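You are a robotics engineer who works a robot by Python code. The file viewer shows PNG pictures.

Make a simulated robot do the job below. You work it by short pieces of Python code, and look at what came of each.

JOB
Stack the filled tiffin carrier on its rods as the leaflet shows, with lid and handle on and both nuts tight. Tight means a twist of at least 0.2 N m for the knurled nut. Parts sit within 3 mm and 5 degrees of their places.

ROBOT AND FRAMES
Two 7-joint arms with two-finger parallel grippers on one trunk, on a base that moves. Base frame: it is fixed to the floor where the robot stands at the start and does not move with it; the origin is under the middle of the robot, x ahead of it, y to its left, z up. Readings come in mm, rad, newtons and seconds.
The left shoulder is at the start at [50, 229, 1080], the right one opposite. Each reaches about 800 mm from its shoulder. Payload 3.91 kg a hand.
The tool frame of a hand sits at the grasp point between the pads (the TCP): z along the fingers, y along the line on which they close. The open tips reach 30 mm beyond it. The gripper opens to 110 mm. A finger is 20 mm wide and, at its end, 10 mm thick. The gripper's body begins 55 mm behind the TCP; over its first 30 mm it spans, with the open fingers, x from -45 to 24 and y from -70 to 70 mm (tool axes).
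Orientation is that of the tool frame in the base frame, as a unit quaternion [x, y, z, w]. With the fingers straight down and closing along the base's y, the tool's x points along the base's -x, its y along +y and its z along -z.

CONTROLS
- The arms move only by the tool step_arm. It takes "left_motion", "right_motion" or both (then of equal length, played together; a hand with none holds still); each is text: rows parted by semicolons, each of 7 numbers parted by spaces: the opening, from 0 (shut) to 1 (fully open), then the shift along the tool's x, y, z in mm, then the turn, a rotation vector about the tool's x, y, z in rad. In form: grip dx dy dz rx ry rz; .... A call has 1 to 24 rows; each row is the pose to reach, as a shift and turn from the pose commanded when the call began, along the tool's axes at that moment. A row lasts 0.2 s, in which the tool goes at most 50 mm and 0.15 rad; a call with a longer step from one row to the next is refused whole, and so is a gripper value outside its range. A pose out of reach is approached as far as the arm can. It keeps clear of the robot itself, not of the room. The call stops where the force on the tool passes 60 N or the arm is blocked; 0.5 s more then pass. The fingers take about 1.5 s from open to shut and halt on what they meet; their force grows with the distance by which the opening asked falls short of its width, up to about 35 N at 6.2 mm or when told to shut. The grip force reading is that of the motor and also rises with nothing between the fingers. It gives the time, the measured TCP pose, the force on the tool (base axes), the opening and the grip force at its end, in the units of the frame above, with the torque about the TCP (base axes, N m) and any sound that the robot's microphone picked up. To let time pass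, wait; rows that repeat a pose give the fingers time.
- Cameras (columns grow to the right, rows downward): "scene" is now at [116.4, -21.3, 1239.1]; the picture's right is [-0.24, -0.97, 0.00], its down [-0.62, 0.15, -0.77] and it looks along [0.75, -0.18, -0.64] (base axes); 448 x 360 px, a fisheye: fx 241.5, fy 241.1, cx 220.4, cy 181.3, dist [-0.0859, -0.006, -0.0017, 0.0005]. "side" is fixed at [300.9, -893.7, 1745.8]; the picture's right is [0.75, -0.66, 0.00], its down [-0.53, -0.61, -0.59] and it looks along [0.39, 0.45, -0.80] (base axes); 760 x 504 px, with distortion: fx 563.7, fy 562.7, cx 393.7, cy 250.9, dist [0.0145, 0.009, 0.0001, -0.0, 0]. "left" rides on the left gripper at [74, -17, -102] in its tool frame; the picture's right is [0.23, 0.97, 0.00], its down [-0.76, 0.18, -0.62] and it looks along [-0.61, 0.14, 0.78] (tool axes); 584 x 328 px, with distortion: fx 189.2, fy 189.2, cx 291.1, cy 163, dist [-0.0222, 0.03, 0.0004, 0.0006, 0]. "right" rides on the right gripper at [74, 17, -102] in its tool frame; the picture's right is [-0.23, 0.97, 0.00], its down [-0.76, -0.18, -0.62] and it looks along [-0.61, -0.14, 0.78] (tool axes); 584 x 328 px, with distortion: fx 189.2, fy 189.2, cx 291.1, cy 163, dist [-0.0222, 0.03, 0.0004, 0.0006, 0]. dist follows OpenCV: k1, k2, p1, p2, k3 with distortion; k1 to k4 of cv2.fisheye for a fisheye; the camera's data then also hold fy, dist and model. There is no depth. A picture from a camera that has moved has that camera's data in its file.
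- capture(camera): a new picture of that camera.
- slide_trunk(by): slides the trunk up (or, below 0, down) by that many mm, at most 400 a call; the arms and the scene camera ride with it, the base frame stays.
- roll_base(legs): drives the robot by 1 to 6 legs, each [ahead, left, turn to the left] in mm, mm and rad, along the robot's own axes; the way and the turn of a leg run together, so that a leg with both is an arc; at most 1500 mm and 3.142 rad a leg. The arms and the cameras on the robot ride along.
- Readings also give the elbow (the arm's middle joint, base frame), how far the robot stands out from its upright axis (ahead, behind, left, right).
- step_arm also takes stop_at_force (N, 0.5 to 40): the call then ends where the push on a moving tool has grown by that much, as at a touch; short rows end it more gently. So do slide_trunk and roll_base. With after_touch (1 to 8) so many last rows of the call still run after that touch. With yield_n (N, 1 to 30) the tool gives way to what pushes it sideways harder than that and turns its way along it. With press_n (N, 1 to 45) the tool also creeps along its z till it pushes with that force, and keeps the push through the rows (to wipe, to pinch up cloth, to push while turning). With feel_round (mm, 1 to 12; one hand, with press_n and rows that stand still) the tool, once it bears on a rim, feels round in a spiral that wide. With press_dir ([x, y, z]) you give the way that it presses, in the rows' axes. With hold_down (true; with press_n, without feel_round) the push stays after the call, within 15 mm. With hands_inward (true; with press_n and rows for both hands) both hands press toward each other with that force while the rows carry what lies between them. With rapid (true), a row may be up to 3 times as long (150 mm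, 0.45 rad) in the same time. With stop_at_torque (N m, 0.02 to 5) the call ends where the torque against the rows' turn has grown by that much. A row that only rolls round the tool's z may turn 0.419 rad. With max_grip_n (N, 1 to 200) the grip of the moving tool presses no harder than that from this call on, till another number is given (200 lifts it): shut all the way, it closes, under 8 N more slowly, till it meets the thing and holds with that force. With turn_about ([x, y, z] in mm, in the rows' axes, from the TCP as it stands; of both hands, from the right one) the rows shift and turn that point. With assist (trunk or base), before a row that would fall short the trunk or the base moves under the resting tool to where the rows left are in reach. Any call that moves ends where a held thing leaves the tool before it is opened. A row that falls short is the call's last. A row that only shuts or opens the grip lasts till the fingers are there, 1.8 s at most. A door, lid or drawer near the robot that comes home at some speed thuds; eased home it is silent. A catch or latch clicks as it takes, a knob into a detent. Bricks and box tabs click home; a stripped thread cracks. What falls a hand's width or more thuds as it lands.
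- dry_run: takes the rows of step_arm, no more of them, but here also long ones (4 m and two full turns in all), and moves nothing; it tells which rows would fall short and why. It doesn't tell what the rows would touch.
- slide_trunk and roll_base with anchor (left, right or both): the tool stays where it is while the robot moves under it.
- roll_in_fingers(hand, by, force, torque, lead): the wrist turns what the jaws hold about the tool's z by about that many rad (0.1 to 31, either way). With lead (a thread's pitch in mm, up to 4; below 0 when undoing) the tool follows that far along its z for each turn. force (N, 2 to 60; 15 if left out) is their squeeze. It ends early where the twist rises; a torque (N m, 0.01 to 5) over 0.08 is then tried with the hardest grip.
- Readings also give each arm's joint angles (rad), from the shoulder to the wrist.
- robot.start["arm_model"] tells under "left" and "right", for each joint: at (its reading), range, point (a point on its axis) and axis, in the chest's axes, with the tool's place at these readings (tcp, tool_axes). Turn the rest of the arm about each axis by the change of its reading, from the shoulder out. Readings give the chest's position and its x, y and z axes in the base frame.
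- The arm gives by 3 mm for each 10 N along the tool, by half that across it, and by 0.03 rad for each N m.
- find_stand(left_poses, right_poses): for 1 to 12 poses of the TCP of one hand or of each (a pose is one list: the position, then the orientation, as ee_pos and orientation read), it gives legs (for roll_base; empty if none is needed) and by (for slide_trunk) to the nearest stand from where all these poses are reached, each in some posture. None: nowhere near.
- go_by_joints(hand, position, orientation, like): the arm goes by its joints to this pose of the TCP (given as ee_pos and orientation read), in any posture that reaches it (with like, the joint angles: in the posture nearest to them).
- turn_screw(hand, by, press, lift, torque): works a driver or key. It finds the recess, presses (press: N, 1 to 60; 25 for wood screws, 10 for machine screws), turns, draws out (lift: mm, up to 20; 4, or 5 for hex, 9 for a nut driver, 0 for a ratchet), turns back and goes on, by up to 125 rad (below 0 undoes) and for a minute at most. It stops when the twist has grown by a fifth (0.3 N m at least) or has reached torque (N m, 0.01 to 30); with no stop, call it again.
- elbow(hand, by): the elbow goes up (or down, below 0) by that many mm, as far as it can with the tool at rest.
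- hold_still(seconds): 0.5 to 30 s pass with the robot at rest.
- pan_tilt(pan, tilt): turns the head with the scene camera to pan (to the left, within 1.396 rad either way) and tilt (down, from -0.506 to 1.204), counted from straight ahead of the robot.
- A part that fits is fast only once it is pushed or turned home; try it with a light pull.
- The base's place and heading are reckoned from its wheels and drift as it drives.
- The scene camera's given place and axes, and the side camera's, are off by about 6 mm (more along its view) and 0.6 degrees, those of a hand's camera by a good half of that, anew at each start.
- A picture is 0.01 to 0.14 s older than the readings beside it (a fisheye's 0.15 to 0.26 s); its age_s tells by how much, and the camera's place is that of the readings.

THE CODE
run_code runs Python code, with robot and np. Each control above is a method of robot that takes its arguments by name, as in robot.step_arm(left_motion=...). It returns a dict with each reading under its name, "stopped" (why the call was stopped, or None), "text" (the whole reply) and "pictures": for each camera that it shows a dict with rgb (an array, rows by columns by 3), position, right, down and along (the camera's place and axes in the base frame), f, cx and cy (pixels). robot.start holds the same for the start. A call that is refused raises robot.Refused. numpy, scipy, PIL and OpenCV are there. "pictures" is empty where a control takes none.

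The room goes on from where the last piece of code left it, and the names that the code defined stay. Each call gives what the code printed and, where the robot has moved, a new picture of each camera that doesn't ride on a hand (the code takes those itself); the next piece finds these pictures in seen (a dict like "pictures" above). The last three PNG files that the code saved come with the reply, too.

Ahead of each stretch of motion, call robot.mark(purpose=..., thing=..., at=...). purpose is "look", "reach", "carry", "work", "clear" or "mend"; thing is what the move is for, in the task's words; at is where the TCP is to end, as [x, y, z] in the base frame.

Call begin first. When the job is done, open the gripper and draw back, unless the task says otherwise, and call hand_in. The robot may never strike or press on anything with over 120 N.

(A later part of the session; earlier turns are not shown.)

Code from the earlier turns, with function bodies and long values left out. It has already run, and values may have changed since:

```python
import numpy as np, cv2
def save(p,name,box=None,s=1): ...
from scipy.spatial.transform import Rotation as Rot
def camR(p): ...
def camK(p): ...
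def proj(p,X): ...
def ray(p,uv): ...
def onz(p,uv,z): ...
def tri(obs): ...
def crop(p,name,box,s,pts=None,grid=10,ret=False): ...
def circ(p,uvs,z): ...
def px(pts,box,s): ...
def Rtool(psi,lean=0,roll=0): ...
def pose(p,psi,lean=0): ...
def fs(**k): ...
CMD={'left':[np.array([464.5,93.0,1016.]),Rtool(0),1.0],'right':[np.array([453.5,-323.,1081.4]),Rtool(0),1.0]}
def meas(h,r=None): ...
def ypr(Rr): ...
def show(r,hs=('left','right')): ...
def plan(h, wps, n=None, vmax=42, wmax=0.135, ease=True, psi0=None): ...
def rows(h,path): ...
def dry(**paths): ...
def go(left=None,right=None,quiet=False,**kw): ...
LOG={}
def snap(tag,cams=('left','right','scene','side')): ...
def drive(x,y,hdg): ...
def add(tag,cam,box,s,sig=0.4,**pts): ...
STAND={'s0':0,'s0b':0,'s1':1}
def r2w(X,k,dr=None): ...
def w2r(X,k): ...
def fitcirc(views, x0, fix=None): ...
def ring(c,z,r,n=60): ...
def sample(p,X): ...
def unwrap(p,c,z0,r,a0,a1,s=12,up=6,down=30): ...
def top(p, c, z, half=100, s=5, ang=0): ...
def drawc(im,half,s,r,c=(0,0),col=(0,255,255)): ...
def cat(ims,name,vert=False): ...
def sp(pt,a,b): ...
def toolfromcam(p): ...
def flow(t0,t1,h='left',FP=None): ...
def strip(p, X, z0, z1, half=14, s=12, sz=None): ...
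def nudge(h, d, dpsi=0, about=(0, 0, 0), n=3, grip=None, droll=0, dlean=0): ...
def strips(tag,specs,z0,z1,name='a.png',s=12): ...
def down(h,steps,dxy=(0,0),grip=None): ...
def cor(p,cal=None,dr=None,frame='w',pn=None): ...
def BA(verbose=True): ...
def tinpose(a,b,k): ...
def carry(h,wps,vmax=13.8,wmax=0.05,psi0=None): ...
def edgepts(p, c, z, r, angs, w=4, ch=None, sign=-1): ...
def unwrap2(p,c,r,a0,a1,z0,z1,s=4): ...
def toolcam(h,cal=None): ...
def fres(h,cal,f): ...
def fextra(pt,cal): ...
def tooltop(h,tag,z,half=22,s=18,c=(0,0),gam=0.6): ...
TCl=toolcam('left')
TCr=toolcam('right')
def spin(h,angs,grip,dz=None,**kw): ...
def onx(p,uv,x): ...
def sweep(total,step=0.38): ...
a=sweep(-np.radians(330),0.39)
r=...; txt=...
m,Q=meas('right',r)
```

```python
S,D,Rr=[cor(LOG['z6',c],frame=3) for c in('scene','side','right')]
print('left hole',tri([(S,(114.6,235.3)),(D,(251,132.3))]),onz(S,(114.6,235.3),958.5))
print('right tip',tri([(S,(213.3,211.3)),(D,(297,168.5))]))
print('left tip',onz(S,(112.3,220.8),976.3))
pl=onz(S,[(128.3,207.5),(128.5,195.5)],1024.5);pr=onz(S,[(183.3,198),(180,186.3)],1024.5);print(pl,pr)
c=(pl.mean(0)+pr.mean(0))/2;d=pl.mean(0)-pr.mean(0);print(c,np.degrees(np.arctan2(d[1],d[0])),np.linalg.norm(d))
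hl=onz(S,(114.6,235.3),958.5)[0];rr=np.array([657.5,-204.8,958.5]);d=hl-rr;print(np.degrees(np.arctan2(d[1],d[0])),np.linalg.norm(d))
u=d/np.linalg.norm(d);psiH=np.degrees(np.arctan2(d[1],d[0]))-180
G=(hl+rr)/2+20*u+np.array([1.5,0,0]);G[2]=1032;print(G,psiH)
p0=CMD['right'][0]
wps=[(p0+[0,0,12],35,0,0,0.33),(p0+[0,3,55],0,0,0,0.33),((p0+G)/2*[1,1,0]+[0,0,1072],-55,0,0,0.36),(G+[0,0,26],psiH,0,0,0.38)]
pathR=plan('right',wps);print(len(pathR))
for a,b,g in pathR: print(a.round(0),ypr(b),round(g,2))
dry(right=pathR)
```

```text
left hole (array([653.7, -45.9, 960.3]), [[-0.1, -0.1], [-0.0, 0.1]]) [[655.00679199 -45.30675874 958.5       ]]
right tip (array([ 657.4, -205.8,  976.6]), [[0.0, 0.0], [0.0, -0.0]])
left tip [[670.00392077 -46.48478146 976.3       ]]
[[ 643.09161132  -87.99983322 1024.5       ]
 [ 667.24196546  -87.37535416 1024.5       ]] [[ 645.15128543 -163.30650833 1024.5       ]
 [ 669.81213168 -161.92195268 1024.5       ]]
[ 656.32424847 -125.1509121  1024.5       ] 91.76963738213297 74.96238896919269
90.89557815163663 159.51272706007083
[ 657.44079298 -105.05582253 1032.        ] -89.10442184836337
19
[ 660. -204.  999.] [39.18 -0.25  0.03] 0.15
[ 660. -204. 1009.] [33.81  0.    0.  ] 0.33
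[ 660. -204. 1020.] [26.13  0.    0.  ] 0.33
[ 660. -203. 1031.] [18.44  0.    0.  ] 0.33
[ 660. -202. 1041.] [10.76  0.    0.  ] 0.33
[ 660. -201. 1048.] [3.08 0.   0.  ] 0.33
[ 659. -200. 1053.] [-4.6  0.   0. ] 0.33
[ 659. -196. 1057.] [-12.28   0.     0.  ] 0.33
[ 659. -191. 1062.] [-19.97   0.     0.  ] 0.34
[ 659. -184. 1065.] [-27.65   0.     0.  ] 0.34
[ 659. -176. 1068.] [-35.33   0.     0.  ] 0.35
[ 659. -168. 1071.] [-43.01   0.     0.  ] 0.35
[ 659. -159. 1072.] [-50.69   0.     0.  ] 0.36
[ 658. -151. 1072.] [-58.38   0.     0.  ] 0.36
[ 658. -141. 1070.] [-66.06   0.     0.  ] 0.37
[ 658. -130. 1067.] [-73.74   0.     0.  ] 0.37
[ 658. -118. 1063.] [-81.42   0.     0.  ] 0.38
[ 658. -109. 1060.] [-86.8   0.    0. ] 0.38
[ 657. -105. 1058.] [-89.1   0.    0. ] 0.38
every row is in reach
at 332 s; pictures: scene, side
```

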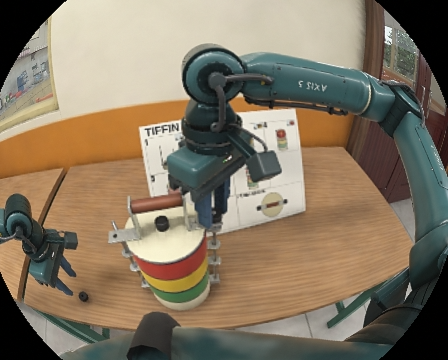

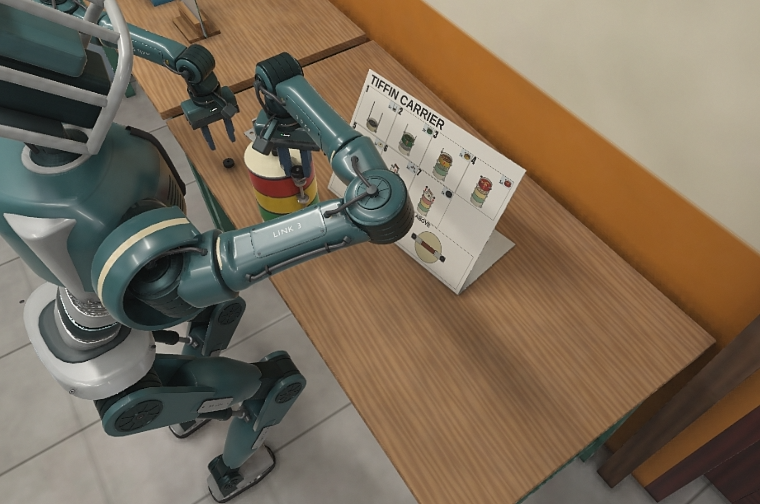

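```python
wps=[(p0+[0,0,18],35,0,0,0.33),(p0+[0,1,64],0,0,0,0.33),((p0+G)/2*[1,1,0]+[0,0,1074],-52,0,0,0.36),(G+[0,0,28],psiH+5,0,0,0.38),(G,psiH,0,0,0.33)]
CMD['right'][2]=0.33
pathR=[(p0.copy(),CMD['right'][1],0.33)]+plan('right',wps,wmax=0.14);print(len(pathR))
robot.mark(purpose='mend',thing='handle',at=G.tolist())
r=go(right=pathR)
snap('z7',('right','scene','side'));STAND['z7']=3
save(LOG['z7','right'],'a.png',box=(150,0,430,230),s=4.5)
crop(LOG['z7','scene'],'b.png',(95,175,245,260),8)
crop(LOG['z7','side'],'c.png',(225,95,325,195),9)
```

```text
20
t 337.0 stopped None base [301.3, -128.5, -0.008] chest [302.5, -128.3, 1080.4]
right [ 656.8 -105.  1030.8] psi/lean/roll [-89.19  -0.48   0.33] cmd-meas [ 0.6 -0.1  1.2] [ 0.49 -0.32  0.09] F [0.3, -0.8, 0.2] T [-0.01, 0.0, 0.0] w 38.0 0.0 elb [604.7, -396.0, 1256.8] q [2.196, 0.178, -1.777, 1.744, -0.965, 1.414, -0.145]
  > right joints allow a turn about the tool's z of: [3.491, -2.967]
at 337 s; pictures: scene, side, a.png, b.png, c.png
```

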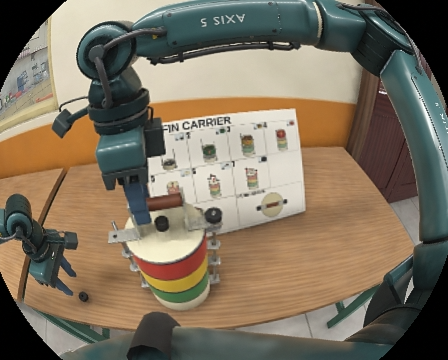

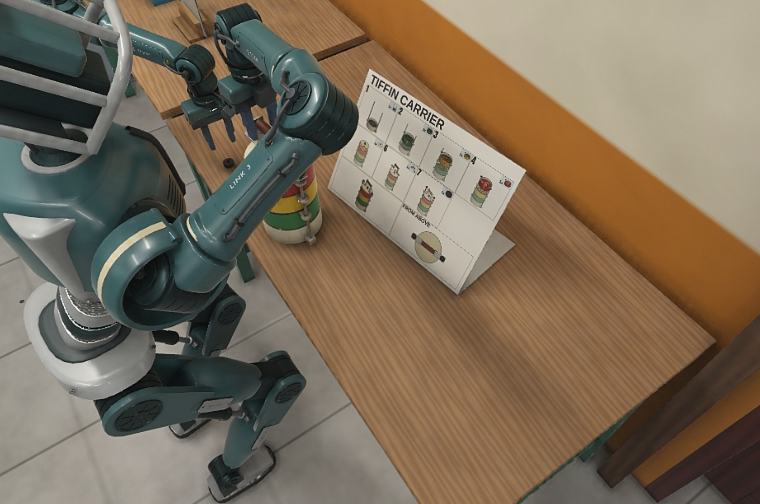

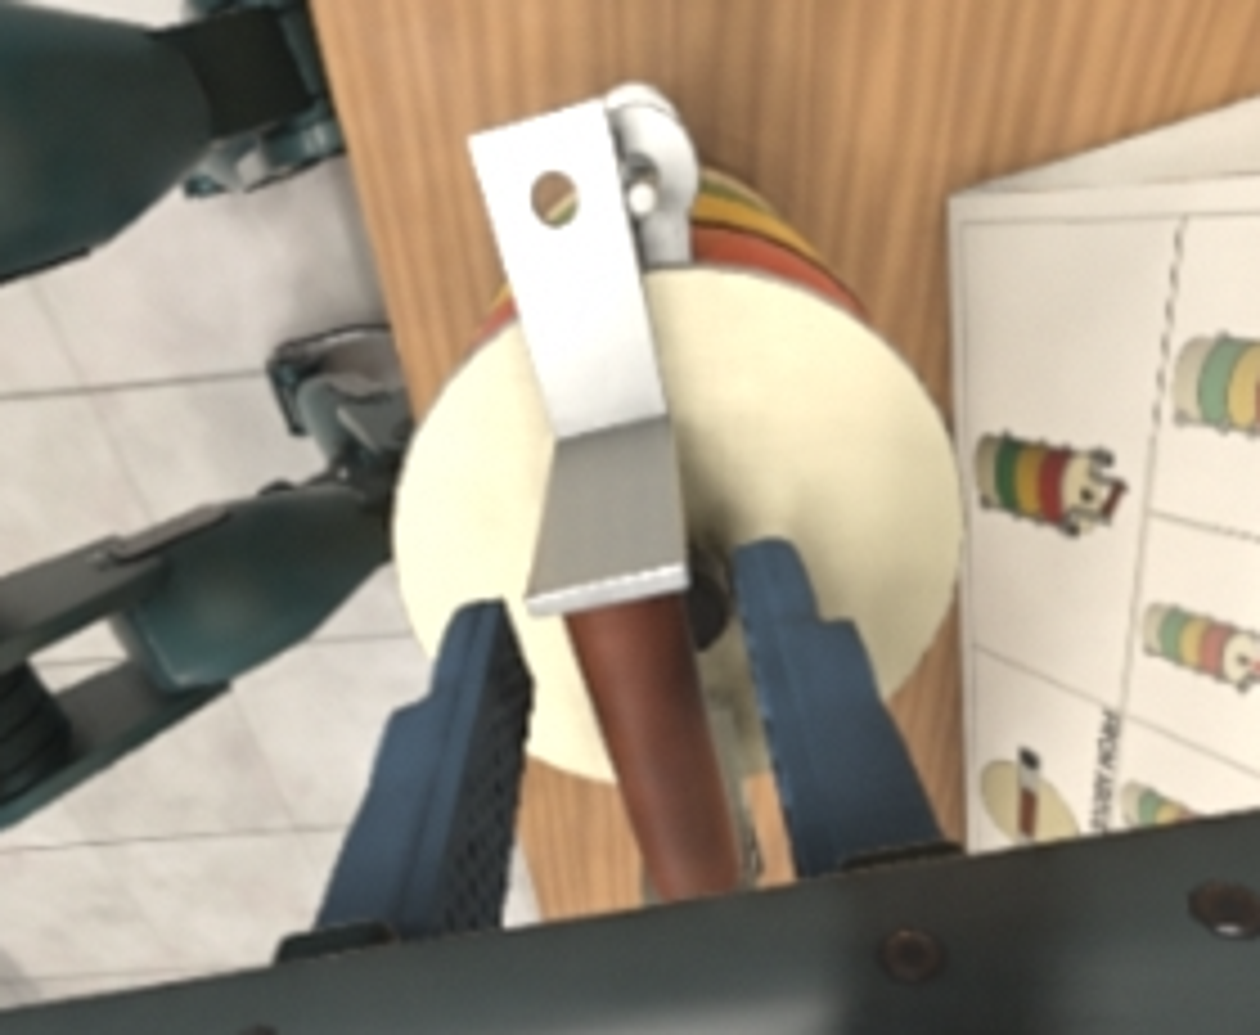

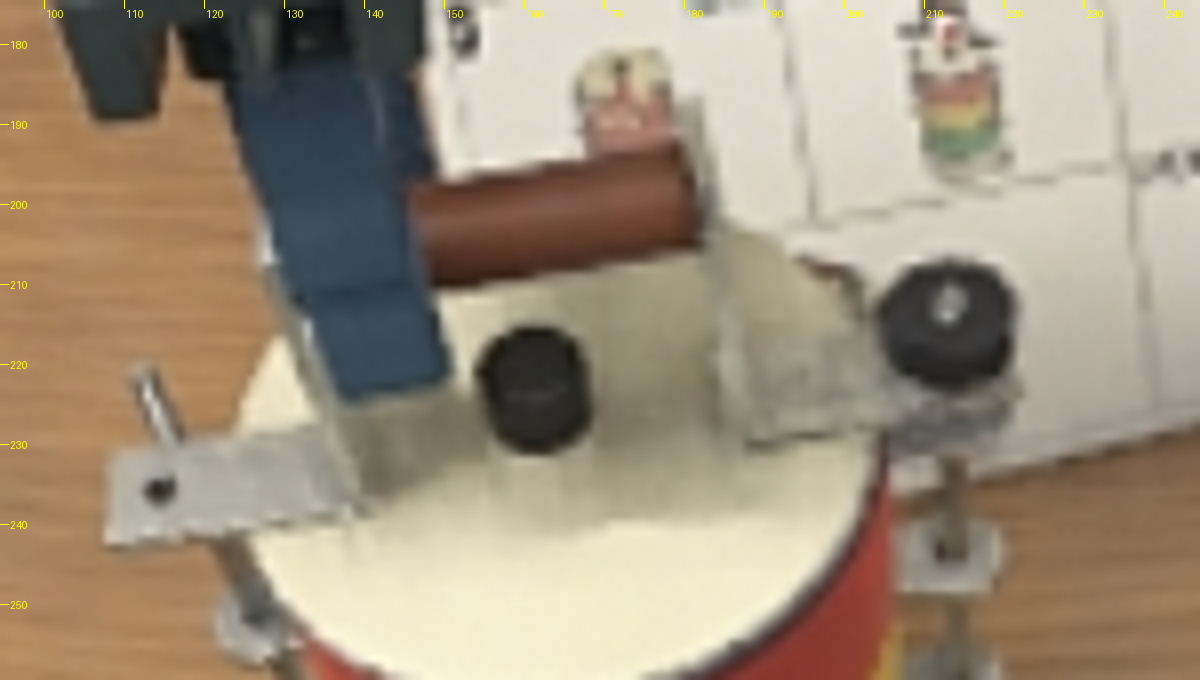

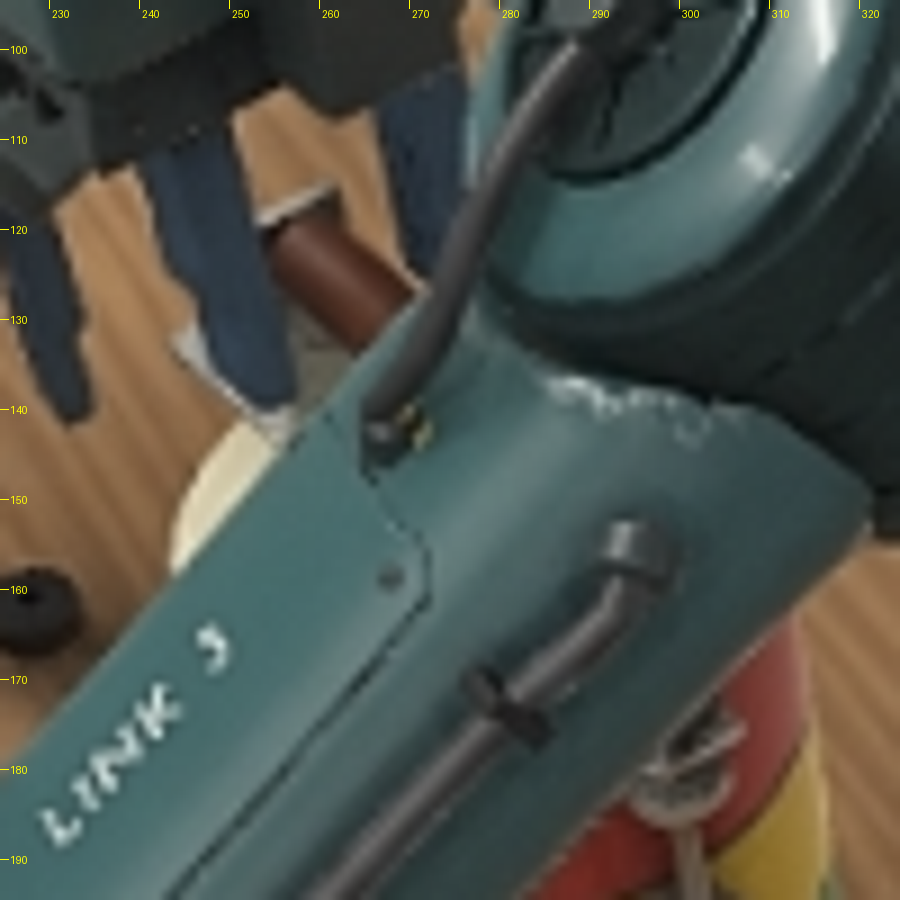

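```python
f=lambda x,y:(150+x/4.5-.5,y/4.5-.5)
H_=onz(TCr,f(555,199),73)[0];T_=onz(TCr,f(640,197),55.2)[0]
print('hole',H_,'tip',T_)
print('foot corners',onz(TCr,[f(470,136),f(603,98),f(558,440),f(668,415)],73))
print('post top',onz(TCr,[f(528,597),f(686,566),f(530,616),f(688,586)],7))
print('roller edges',onz(TCr,[f(567,620),f(683,598),f(658,900),f(745,890)],18))
print('lid edge',onz(TCr,[f(650,267),f(700,264),f(520,318),f(393,520),f(962,520),f(850,312),f(610,781)],76.5))
E=onz(TCr,[f(650,267),f(700,264),f(520,318),f(393,520),f(962,520),f(850,312),f(610,781)],76.5)[:,:2]
A=np.c_[2*E,np.ones(len(E))];s=np.linalg.lstsq(A,(E**2).sum(1),rcond=None)[0];print('lid centre',s[:2],np.sqrt(s[2]+s[0]**2+s[1]**2))
cat([tooltop('right','z7',73,half=24,s=16,c=(58,5),gam=1.5),tooltop('right','z7',55.2,half=24,s=16,c=(58,5),gam=1.5)],'a.png')
```

```text
hole [60.17496892  0.82468023 73.        ] tip [58.98113438 15.48030844 55.2       ]
foot corners [[ 71.90573019 -10.50035345  73.        ]
 [ 71.83101048  12.39923189  73.        ]
 [ 19.67063472 -10.342123    73.        ]
 [ 19.50776351  12.54599267  73.        ]]
post top [[ 20.10119041 -10.29179661   7.        ]
 [ 19.74354018  12.57522084   7.        ]
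 [ 17.05776021 -10.94161857   7.        ]
 [ 16.60958065  12.26244991   7.        ]]
roller edges [[  9.06301866  -8.26837486  18.        ]
 [  8.72952061  10.59746924  18.        ]
 [-60.3746008   -8.13647495  18.        ]
 [-61.5538498   10.09118732  18.        ]]
lid edge [[ 45.61832476  14.62871592  76.5       ]
 [ 44.01992092  23.748858    76.5       ]
 [ 42.73839887 -11.46580973  76.5       ]
 [  9.84094199 -51.27768119  76.5       ]
 [-18.81418253  71.53709495  76.5       ]
 [ 29.55145311  50.26489852  76.5       ]
 [-75.61074587 -23.21709424  76.5       ]]
lid centre [-18.58553436   7.02035081] 64.59135014323324
at 337 s; pictures: a.png
```

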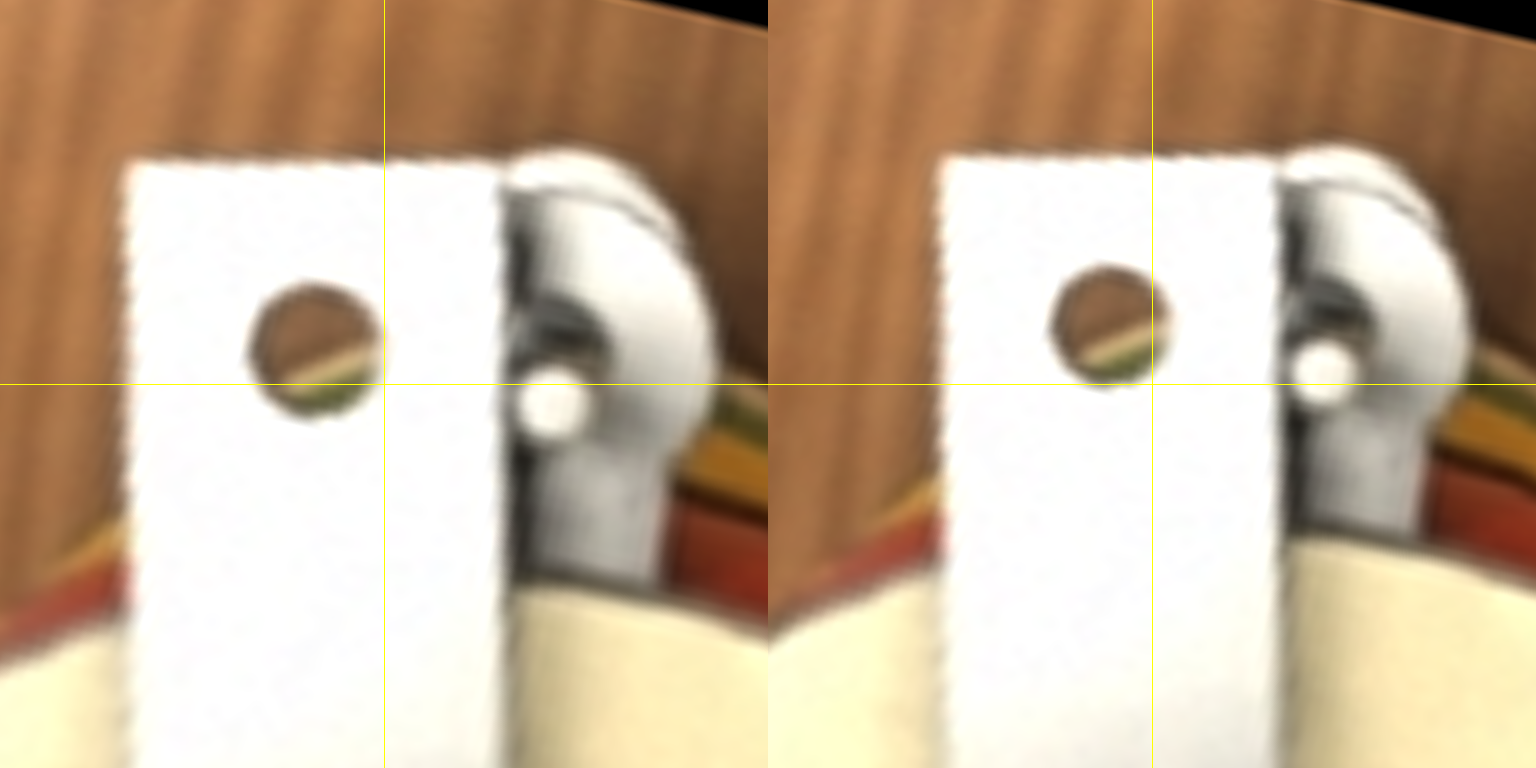

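```python
def rowtxt(L): return '; '.join('%.3f %.3f %.3f %.3f %.5f %.5f %.5f'%(g,*t,*R.as_rotvec()) for g,t,R in L)
def sync(h,r,g):
    m,Q=meas(h,r);CMD[h]=[m,Q,g];show(r,[h])
robot.mark(purpose='mend',thing='handle',at=[667,-115,1044])
r=robot.step_arm(right_motion='0.24 0 0.9 0 0 0 0; 0 0 0.9 0 0 0 0',max_grip_n=10);sync('right',r,0.)
Pv=np.array([-83.2,0,76.5]);Pr=np.array([-100.9,0,75])
def hpose(tilt,sw,up=0,dx=0):
    R1=Rot.from_euler('y',tilt,degrees=True);R2=Rot.from_euler('z',sw,degrees=True)
    t=Pv-R1.apply(Pv)+[dx,0,-up]
    t=Pr+R2.apply(t-Pr)
    return t,R2*R1
L=[(0,*hpose(*x)) for x in[(1.2,-.1,0.3),(4,-.3,.5),(7,-.3,.5),(9,-.1,.5),(9.5,1,.5),(9.5,3,.5),(9.5,4.7,.5),(9.5,5.3,.5)]]
print(rowtxt(L))
r=robot.step_arm(right_motion=rowtxt(L),stop_at_force=8);sync('right',r,0.)
snap('z8',('right','scene','side'));STAND['z8']=3
cat([tooltop('right','z8',73,half=24,s=16,c=(58,0),gam=1.5),tooltop('right','z8',78,half=24,s=16,c=(58,0),gam=1.5)],'a.png')
crop(LOG['z8','scene'],'b.png',(95,175,245,260),8)
```

```text
t 338.8 stopped None base [301.3, -128.5, -0.008] chest [302.4, -128.3, 1080.4]
right [ 657.7 -105.4 1032. ] psi/lean/roll [-89.35  -0.32   0.49] cmd-meas [0. 0. 0.] [0. 0. 0.] F [-0.1, 0.3, -0.1] T [-0.03, -0.02, 0.04] w 19.6 7.2 elb [602.4, -395.5, 1258.9] q [2.194, 0.178, -1.777, 1.74, -0.965, 1.415, -0.147]
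  > right joints allow a turn about the tool's z of: [3.491, -2.967]
0.000 -1.620 -0.173 -2.026 0.00002 0.02094 -0.00175; 0.000 -5.540 -0.499 -6.117 0.00018 0.06981 -0.00523; 0.000 -9.944 -0.476 -10.069 0.00032 0.12217 -0.00523; 0.000 -12.992 -0.153 -12.574 0.00014 0.15708 -0.00174; 0.000 -13.780 1.521 -13.183 -0.00145 0.16580 0.01741; 0.000 -13.887 4.560 -13.183 -0.00434 0.16577 0.05224; 0.000 -14.060 7.140 -13.183 -0.00680 0.16571 0.08184; 0.000 -14.140 8.049 -13.183 -0.00767 0.16569 0.09229
t 340.8 stopped None base [301.3, -128.5, -0.008] chest [302.4, -128.4, 1080.4]
right [ 667.5 -118.3 1043.1] psi/lean/roll [-94.35   9.08   0.51] cmd-meas [0. 0. 0.] [0. 0. 0.] F [0.7, 0.1, -0.4] T [-0.06, 0.01, -0.04] w 19.3 7.2 elb [595.6, -442.7, 1250.4] q [2.18, 0.326, -1.752, 1.815, -0.979, 1.312, -0.099]
  > right joints allow a turn about the tool's z of: [3.84, -2.967]
at 341 s; pictures: scene, side, a.png, b.png
```

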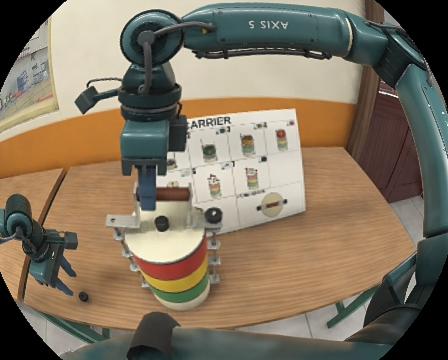

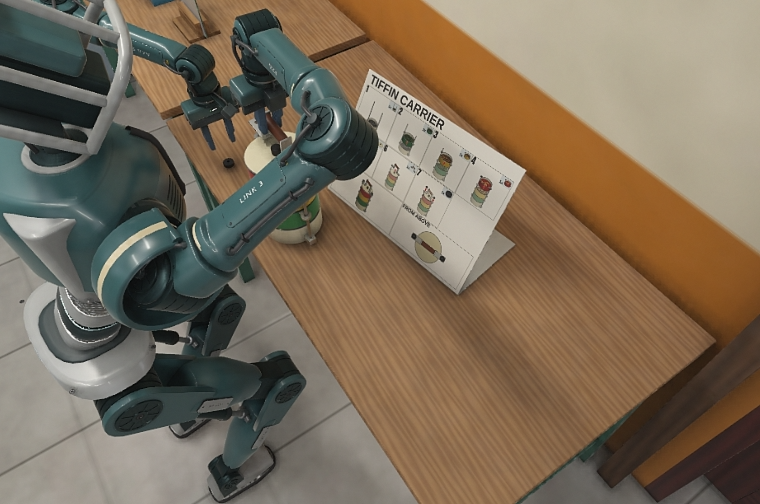

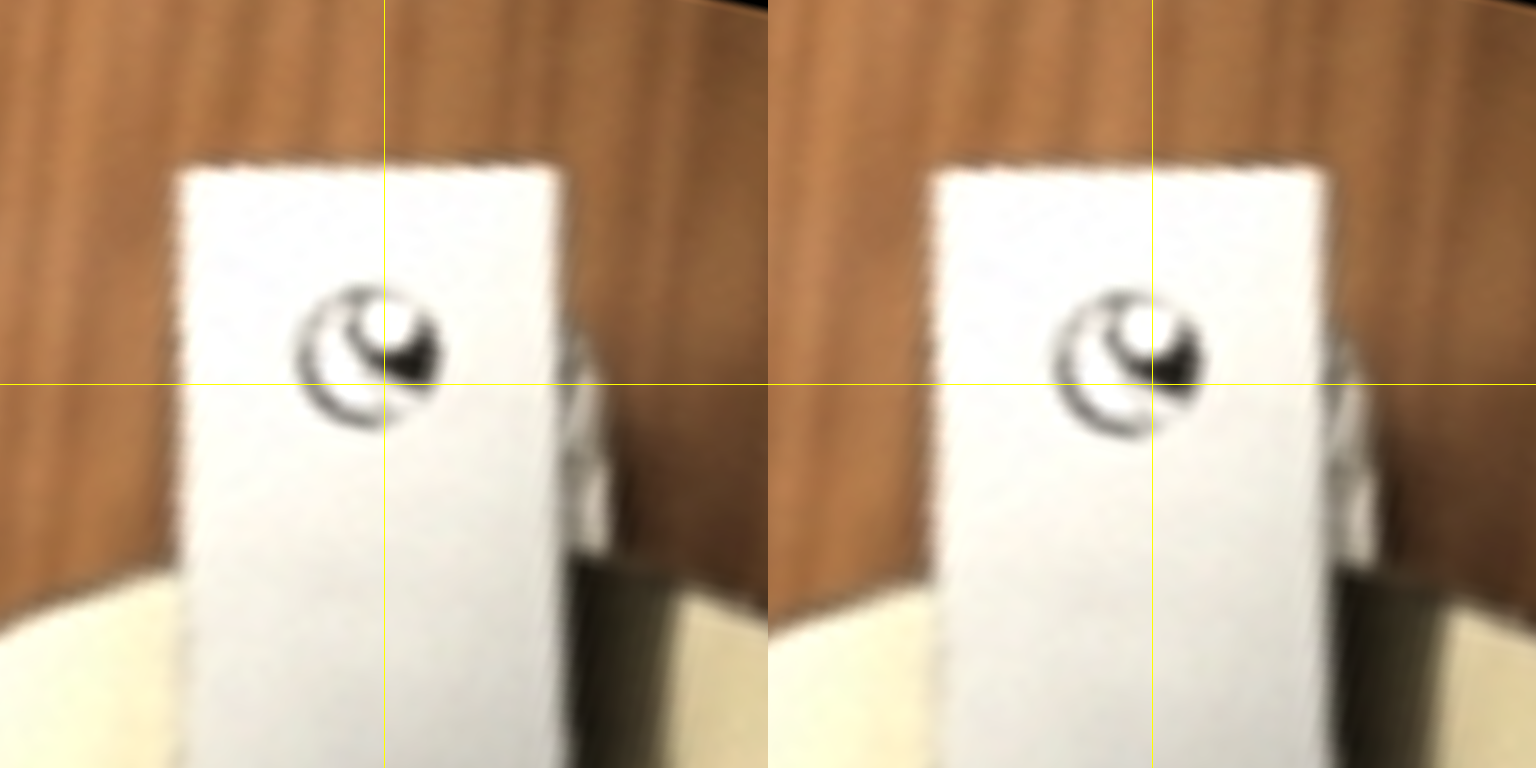

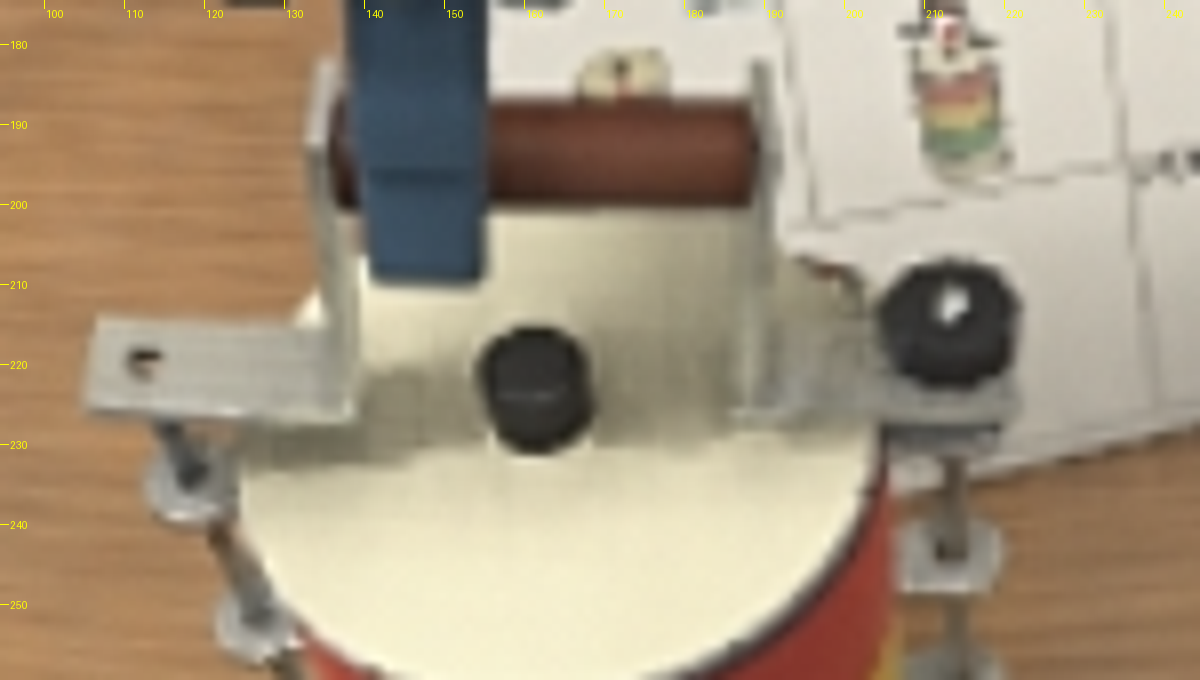

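```python
tc,Rc=hpose(9.5,5.3,.5)
def rel(t,R): return Rc.inv().apply(t-tc),Rc.inv()*R
L=[(0,*rel(*hpose(*x))) for x in[(9.1,5.45,.5,.7),(8.2,5.5,.5,.8),(7,5.5,.5,.6),(5,5.5,.5,.3),(2.8,5.5,.4,0),(1,5.5,.2,-.2),(0,5.5,0,-.3)]]
robot.mark(purpose='mend',thing='handle',at=[666.5,-105.5,1031.5])
r=robot.step_arm(right_motion=rowtxt(L),stop_at_force=6);sync('right',r,0.)
snap('z9',('right','scene','side'));STAND['z9']=3
cat([tooltop('right','z9',73,half=24,s=16,c=(58,0),gam=1.5),tooltop('right','z9',55.2,half=24,s=16,c=(58,0),gam=1.5)],'a.png')
crop(LOG['z9','scene'],'b.png',(95,175,245,260),8)
```

```text
t 342.6 stopped None base [301.3, -128.5, -0.008] chest [302.2, -130.5, 1082.6]
right [ 666.2 -105.3 1030.9] psi/lean/roll [-94.78  -0.34   0.47] cmd-meas [0. 0. 0.] [0. 0. 0.] F [-0.7, -0.5, 3.1] T [-0.04, 0.01, 0.0] w 19.3 7.1 elb [604.1, -394.7, 1262.0] q [2.201, 0.173, -1.803, 1.71, -0.958, 1.408, -0.086]
  > right joints allow a turn about the tool's z of: [3.491, -3.142]
at 343 s; pictures: scene, side, a.png, b.png
```

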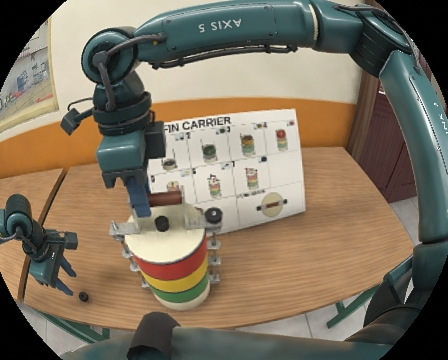

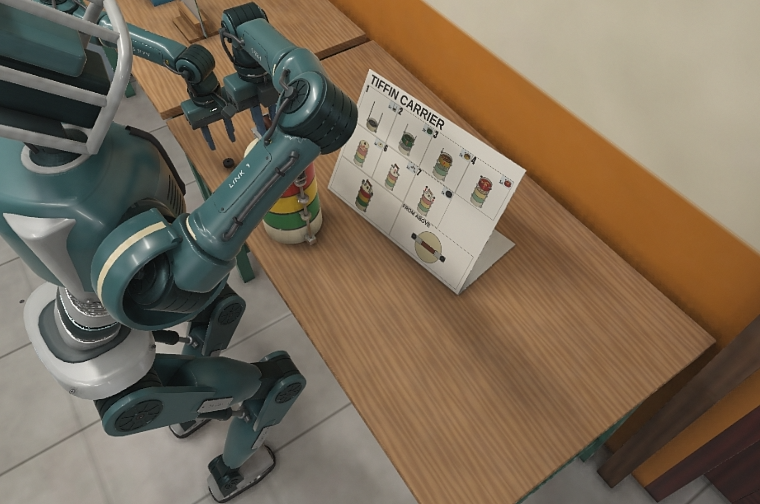

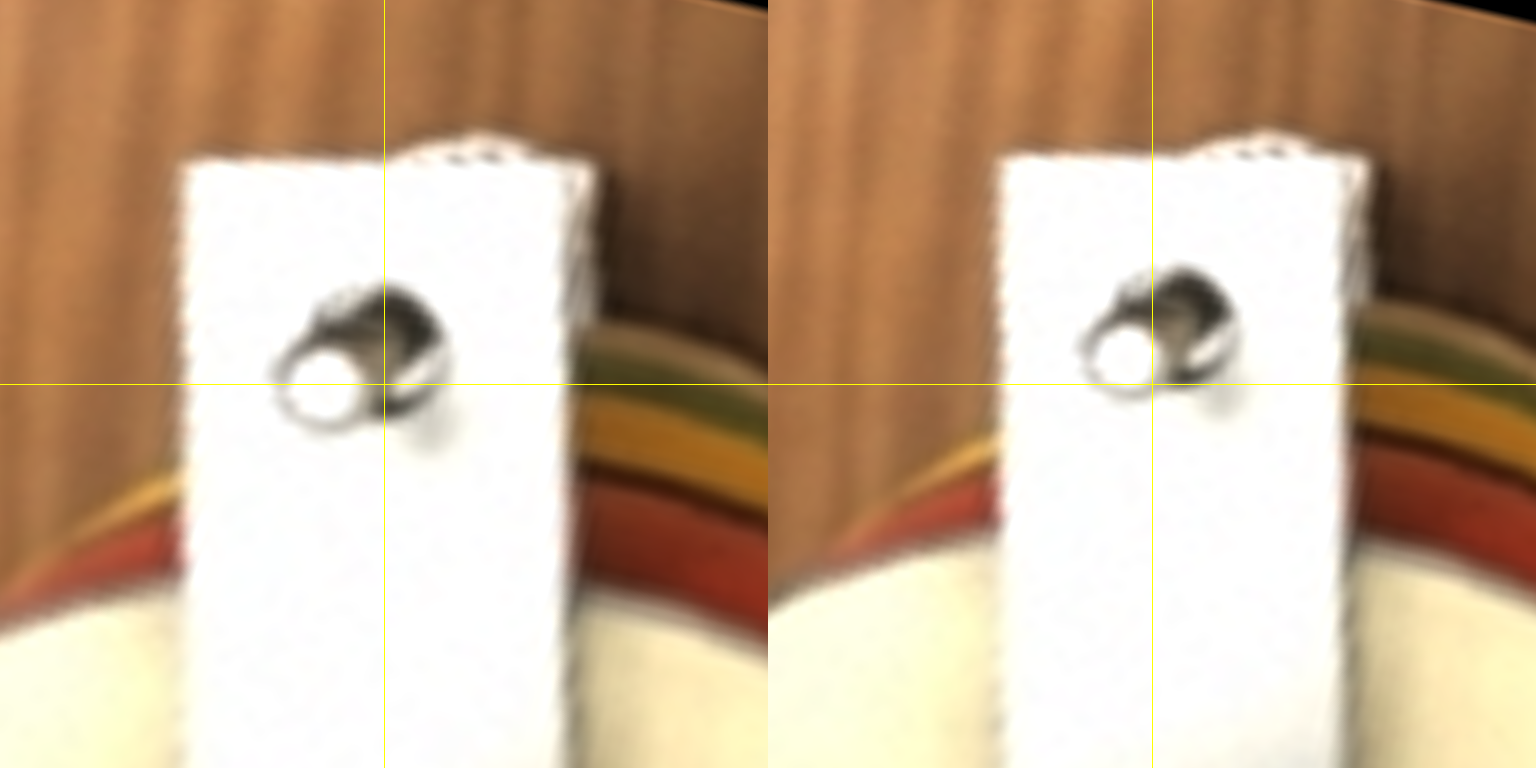

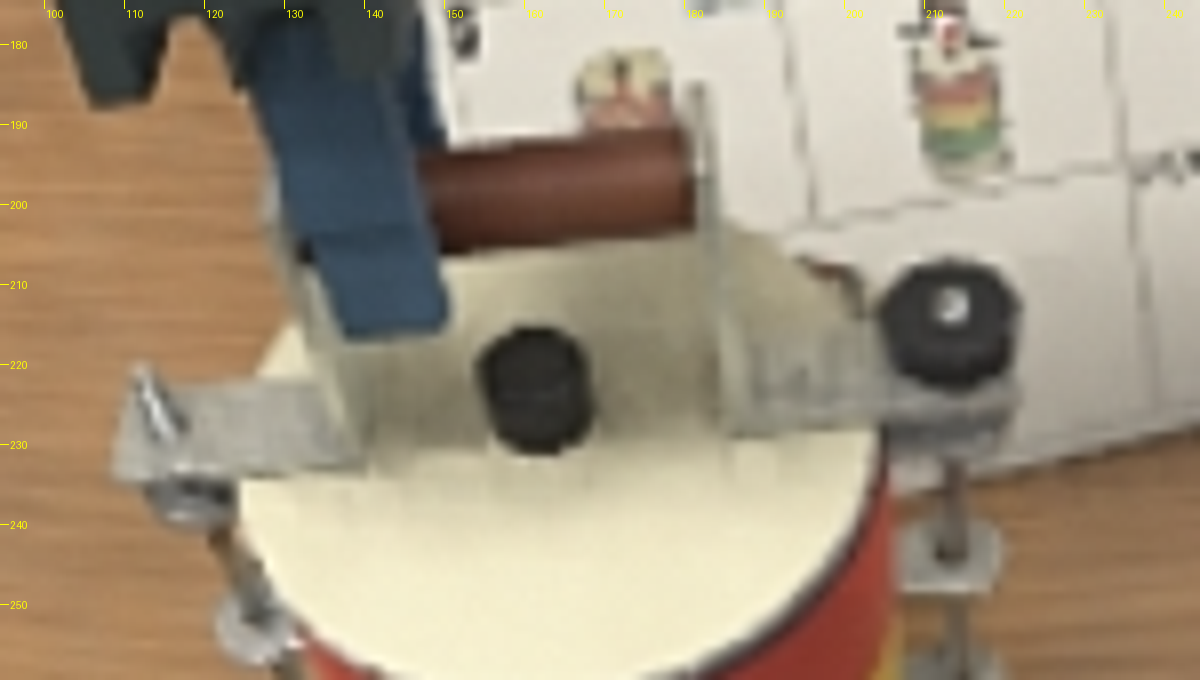

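```python
rodL=CMD['right'][0]+CMD['right'][1].apply([59.8,-1.4,55.2]);print('rodL',rodL)
p0=CMD['right'][0].copy();psi0=ypr(CMD['right'][1])[0]
CMD['right'][2]=0.36
first=[(p0.copy(),CMD['right'][1],0.36)]
pR=plan('right',[(p0+[0,0,30],psi0+2,0,0,.36),(p0+[-1,-25,48],psi0+25,0,0,.34),(np.array([658,-215,1082.]),-10,0,0,.32),(np.array([655,-290,1072.]),41,0,0,.31)],wmax=0.14)
n=len(pR)
Lc=cor(LOG['z0','left'],frame=3);print('nut1',onz(Lc,(291.4,108.8),753),CMD['left'][0],ypr(CMD['left'][1]))
nt=onz(TCl,(291.4,108.8),844.8-753)[0];print(nt)
N1=CMD['left'][0]+CMD['left'][1].apply(nt);N1[2]=772;print(N1)
pL=plan('left',[(N1,82.1,0,0,0.36)],n=n-6)
hold=[(CMD['left'][0].copy(),CMD['left'][1],0.36)]
pL=hold*7+pL;pR=first+pR;print(len(pL),len(pR))
dry(left=pL,right=pR)
robot.mark(purpose='reach',thing='second knurled nut',at=N1.tolist())
r=go(left=pL,right=pR,max_grip_n=25)
snap('y0');STAND['y0']=3
cat([tooltop('left','y0',19)],'a.png')
crop(LOG['y0','scene'],'b.png',(95,175,245,260),8)
crop(LOG['y0','side'],'c.png',(225,95,325,195),9)
```

```text
rodL [669.30759251 -45.88480318 975.35526798]
nut1 [[649.39046751 129.18485576 753.        ]] [647.99043507 127.55036616 845.        ] [82.3  0.   0. ]
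[-2.56778375  0.46966476 91.8       ]
[647.86905274 130.1579253  772.        ]
21 21
every row is in reach
t 347.7 stopped None base [301.3, -128.5, -0.008] chest [302.6, -130.1, 1083.0]
left [648.9 128.4 770.7] psi/lean/roll [82.3   0.39  0.27] cmd-meas [-1.   1.8  1.3] [ 0.42  0.21 -0.2 ] F [0.7, -0.4, -0.1] T [0.0, -0.05, 0.0] w 39.7 0.2 elb [500.0, 372.0, 1058.7] q [1.443, 1.145, -1.873, 2.169, -1.861, 1.255, -0.62]
right [ 655.5 -290.  1072. ] psi/lean/roll [40.96 -0.28  0.23] cmd-meas [-0.5  0.   0. ] [-0.01  0.36  0.04] F [0.2, -0.2, -0.7] T [-0.02, -0.01, 0.0] w 34.4 0.1 elb [566.7, -564.5, 1167.3] q [1.937, 0.773, -1.375, 2.016, -1.129, 1.847, -2.532]
  > left joints allow a turn about the tool's z of: [2.443, -3.665]
  > right joints allow a turn about the tool's z of: [6.109, -0.524]
at 348 s; pictures: scene, side, a.png, b.png, c.png
```

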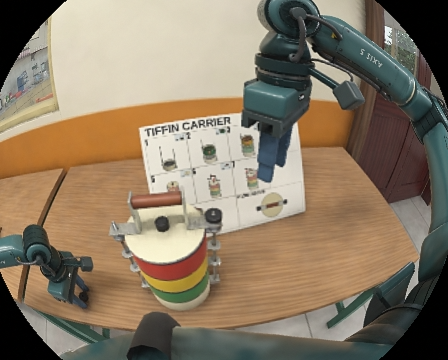

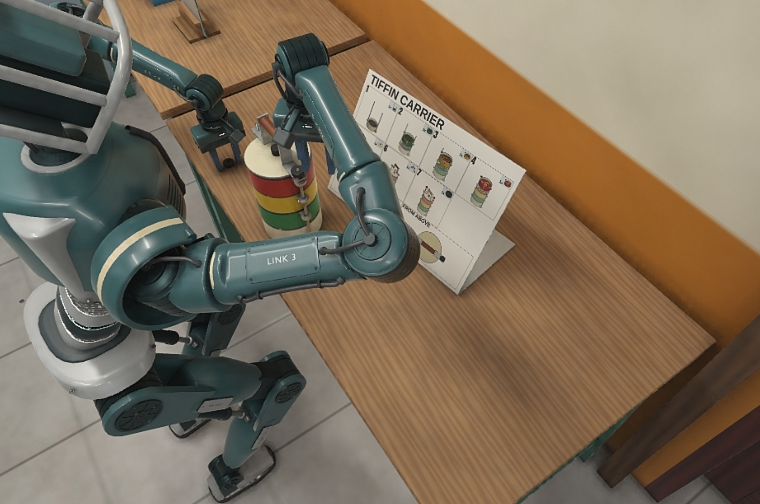

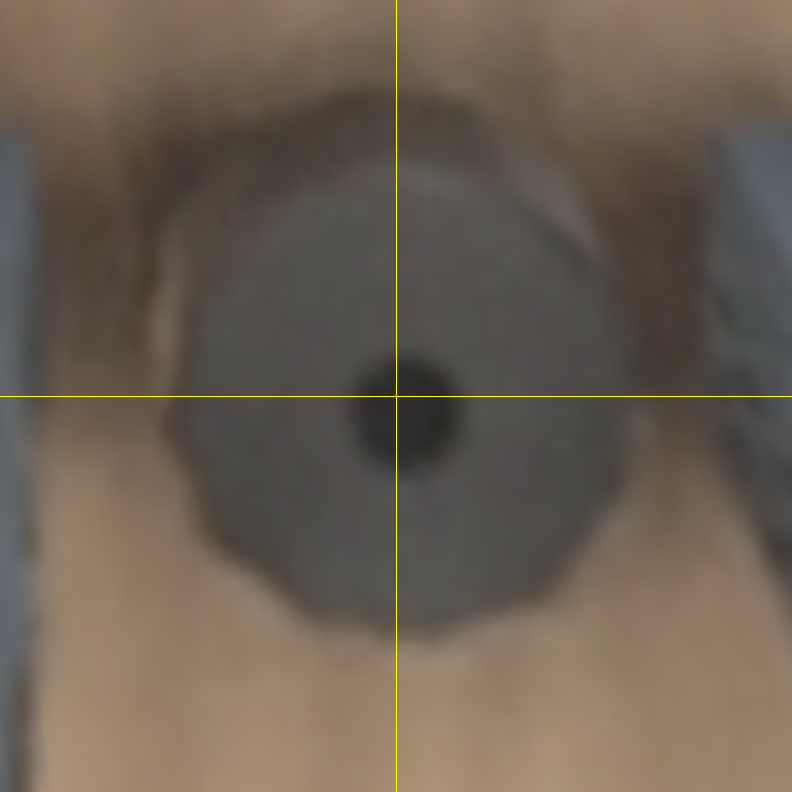

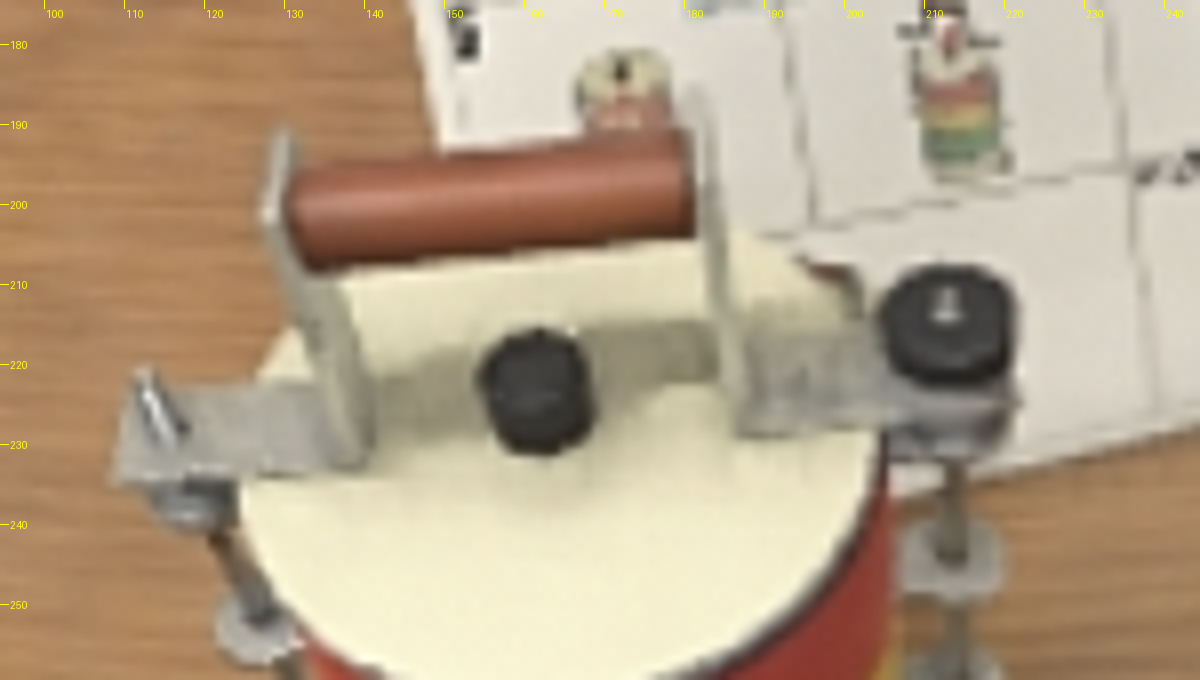

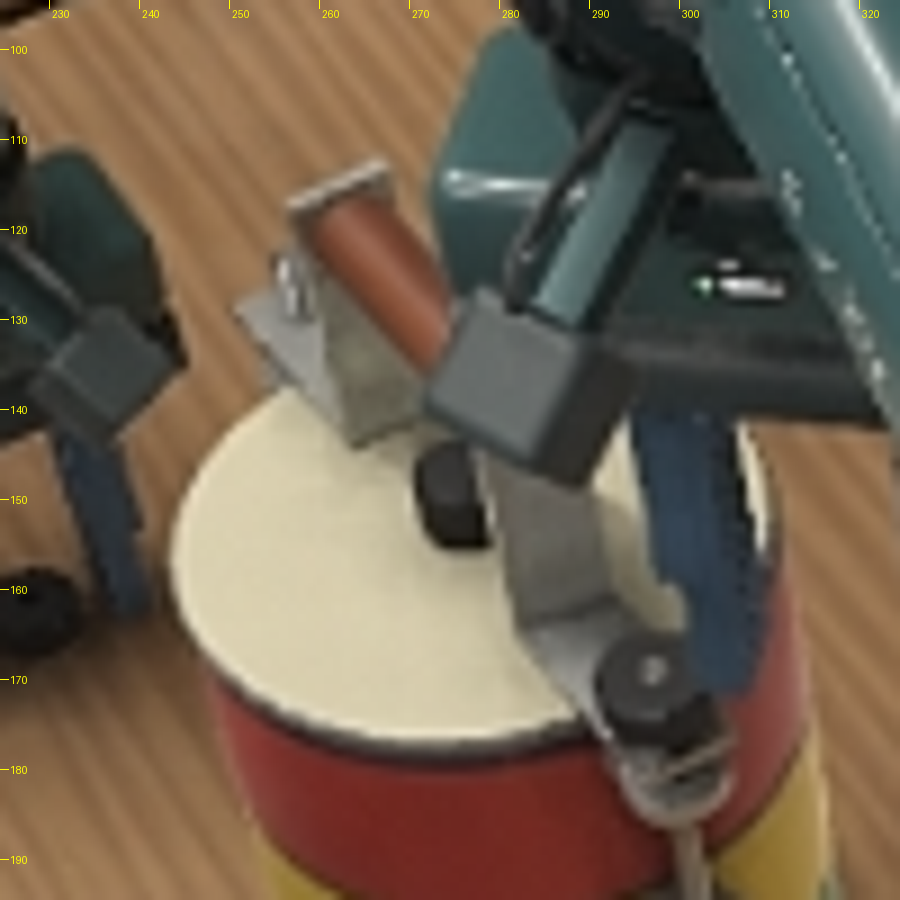

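```python
robot.mark(purpose='reach',thing='second knurled nut',at=[648,129.5,772])
pth=nudge('left',[-0.3,0.3,0.3],dpsi=19,n=3,grip=0.27);pth.append((pth[-1][0],pth[-1][1],0.0))
r=go(left=pth,max_grip_n=25)
snap('y1',('left',));STAND['y1']=3
im1=tooltop('left','y1',19)
S,D=[cor(LOG['y0',c],frame=3) for c in('scene','side')]
print('rodL',tri([(S,(112.4,221.2)),(D,(256.5,123.3))]),'rodR',tri([(S,(212.8,211.7)),(D,(297,168.6))]))
w=r['left_gripper_width'];assert 24<w<28,w
tg=np.array([669.6,-45.9,1016.])
p0=CMD['left'][0].copy()
pL=plan('left',[(p0+[0,0,50],106,0,0,0),(np.array([655,85,960.]),140,0,0,0),(np.array([665,10,1032.]),165,0,0,0),(tg+[0,4,14],175,0,0,0),(tg,176,0,0,0)],vmax=38)
print(len(pL));dry(left=pL)
robot.mark(purpose='carry',thing='second knurled nut',at=tg.tolist())
r=go(left=pL)
snap('y2');STAND['y2']=3
cat([im1,tooltop('left','y2',19)],'a.png')
strips('y2',((tg,('side','scene','left')),),945,1010,name='b.png',s=12)
save(LOG['y2','left'],'c.png',box=(180,40,420,240),s=4.5)
```

```text
t 349.7 stopped None base [301.3, -128.5, -0.008] chest [302.6, -130.1, 1083.0]
left [649.1 128.8 770.8] psi/lean/roll [101.03   0.25   0.06] cmd-meas [-1.5  1.7  1.5] [0.23 0.1  0.07] F [0.2, -0.6, 0.3] T [0.01, 0.03, -0.02] w 26.2 20.8 elb [501.5, 371.6, 1054.7] q [1.415, 1.148, -1.84, 2.171, -1.866, 1.269, -0.295]
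  > left joints allow a turn about the tool's z of: [2.618, -3.316]
rodL (array([670.4, -46.2, 975.6]), [[0.2, 0.3], [0.0, -0.2]]) rodR (array([ 657.8, -205.3,  976.2]), [[0.1, 0.2], [0.1, -0.2]])
13
every row is in reach
t 352.7 stopped None base [301.3, -128.5, -0.008] chest [302.6, -130.1, 1082.6]
left [ 668.9  -47.6 1016.6] psi/lean/roll [175.76   0.01  -0.34] cmd-meas [ 0.7  1.7 -0.6] [ 0.34 -0.01  0.24] F [0.3, 0.2, 0.2] T [-0.02, -0.01, 0.04] w 26.2 20.3 elb [604.2, 245.9, 1182.9] q [1.958, 0.567, -1.588, 1.976, -1.194, 1.613, 1.351]
  > left joints allow a turn about the tool's z of: [4.363, -2.269]
side [ 0.92 -0.4 ]
scene [ 0.38 -0.92]
left [-0.16  0.99]
at 353 s; pictures: scene, side, a.png, b.png, c.png
```

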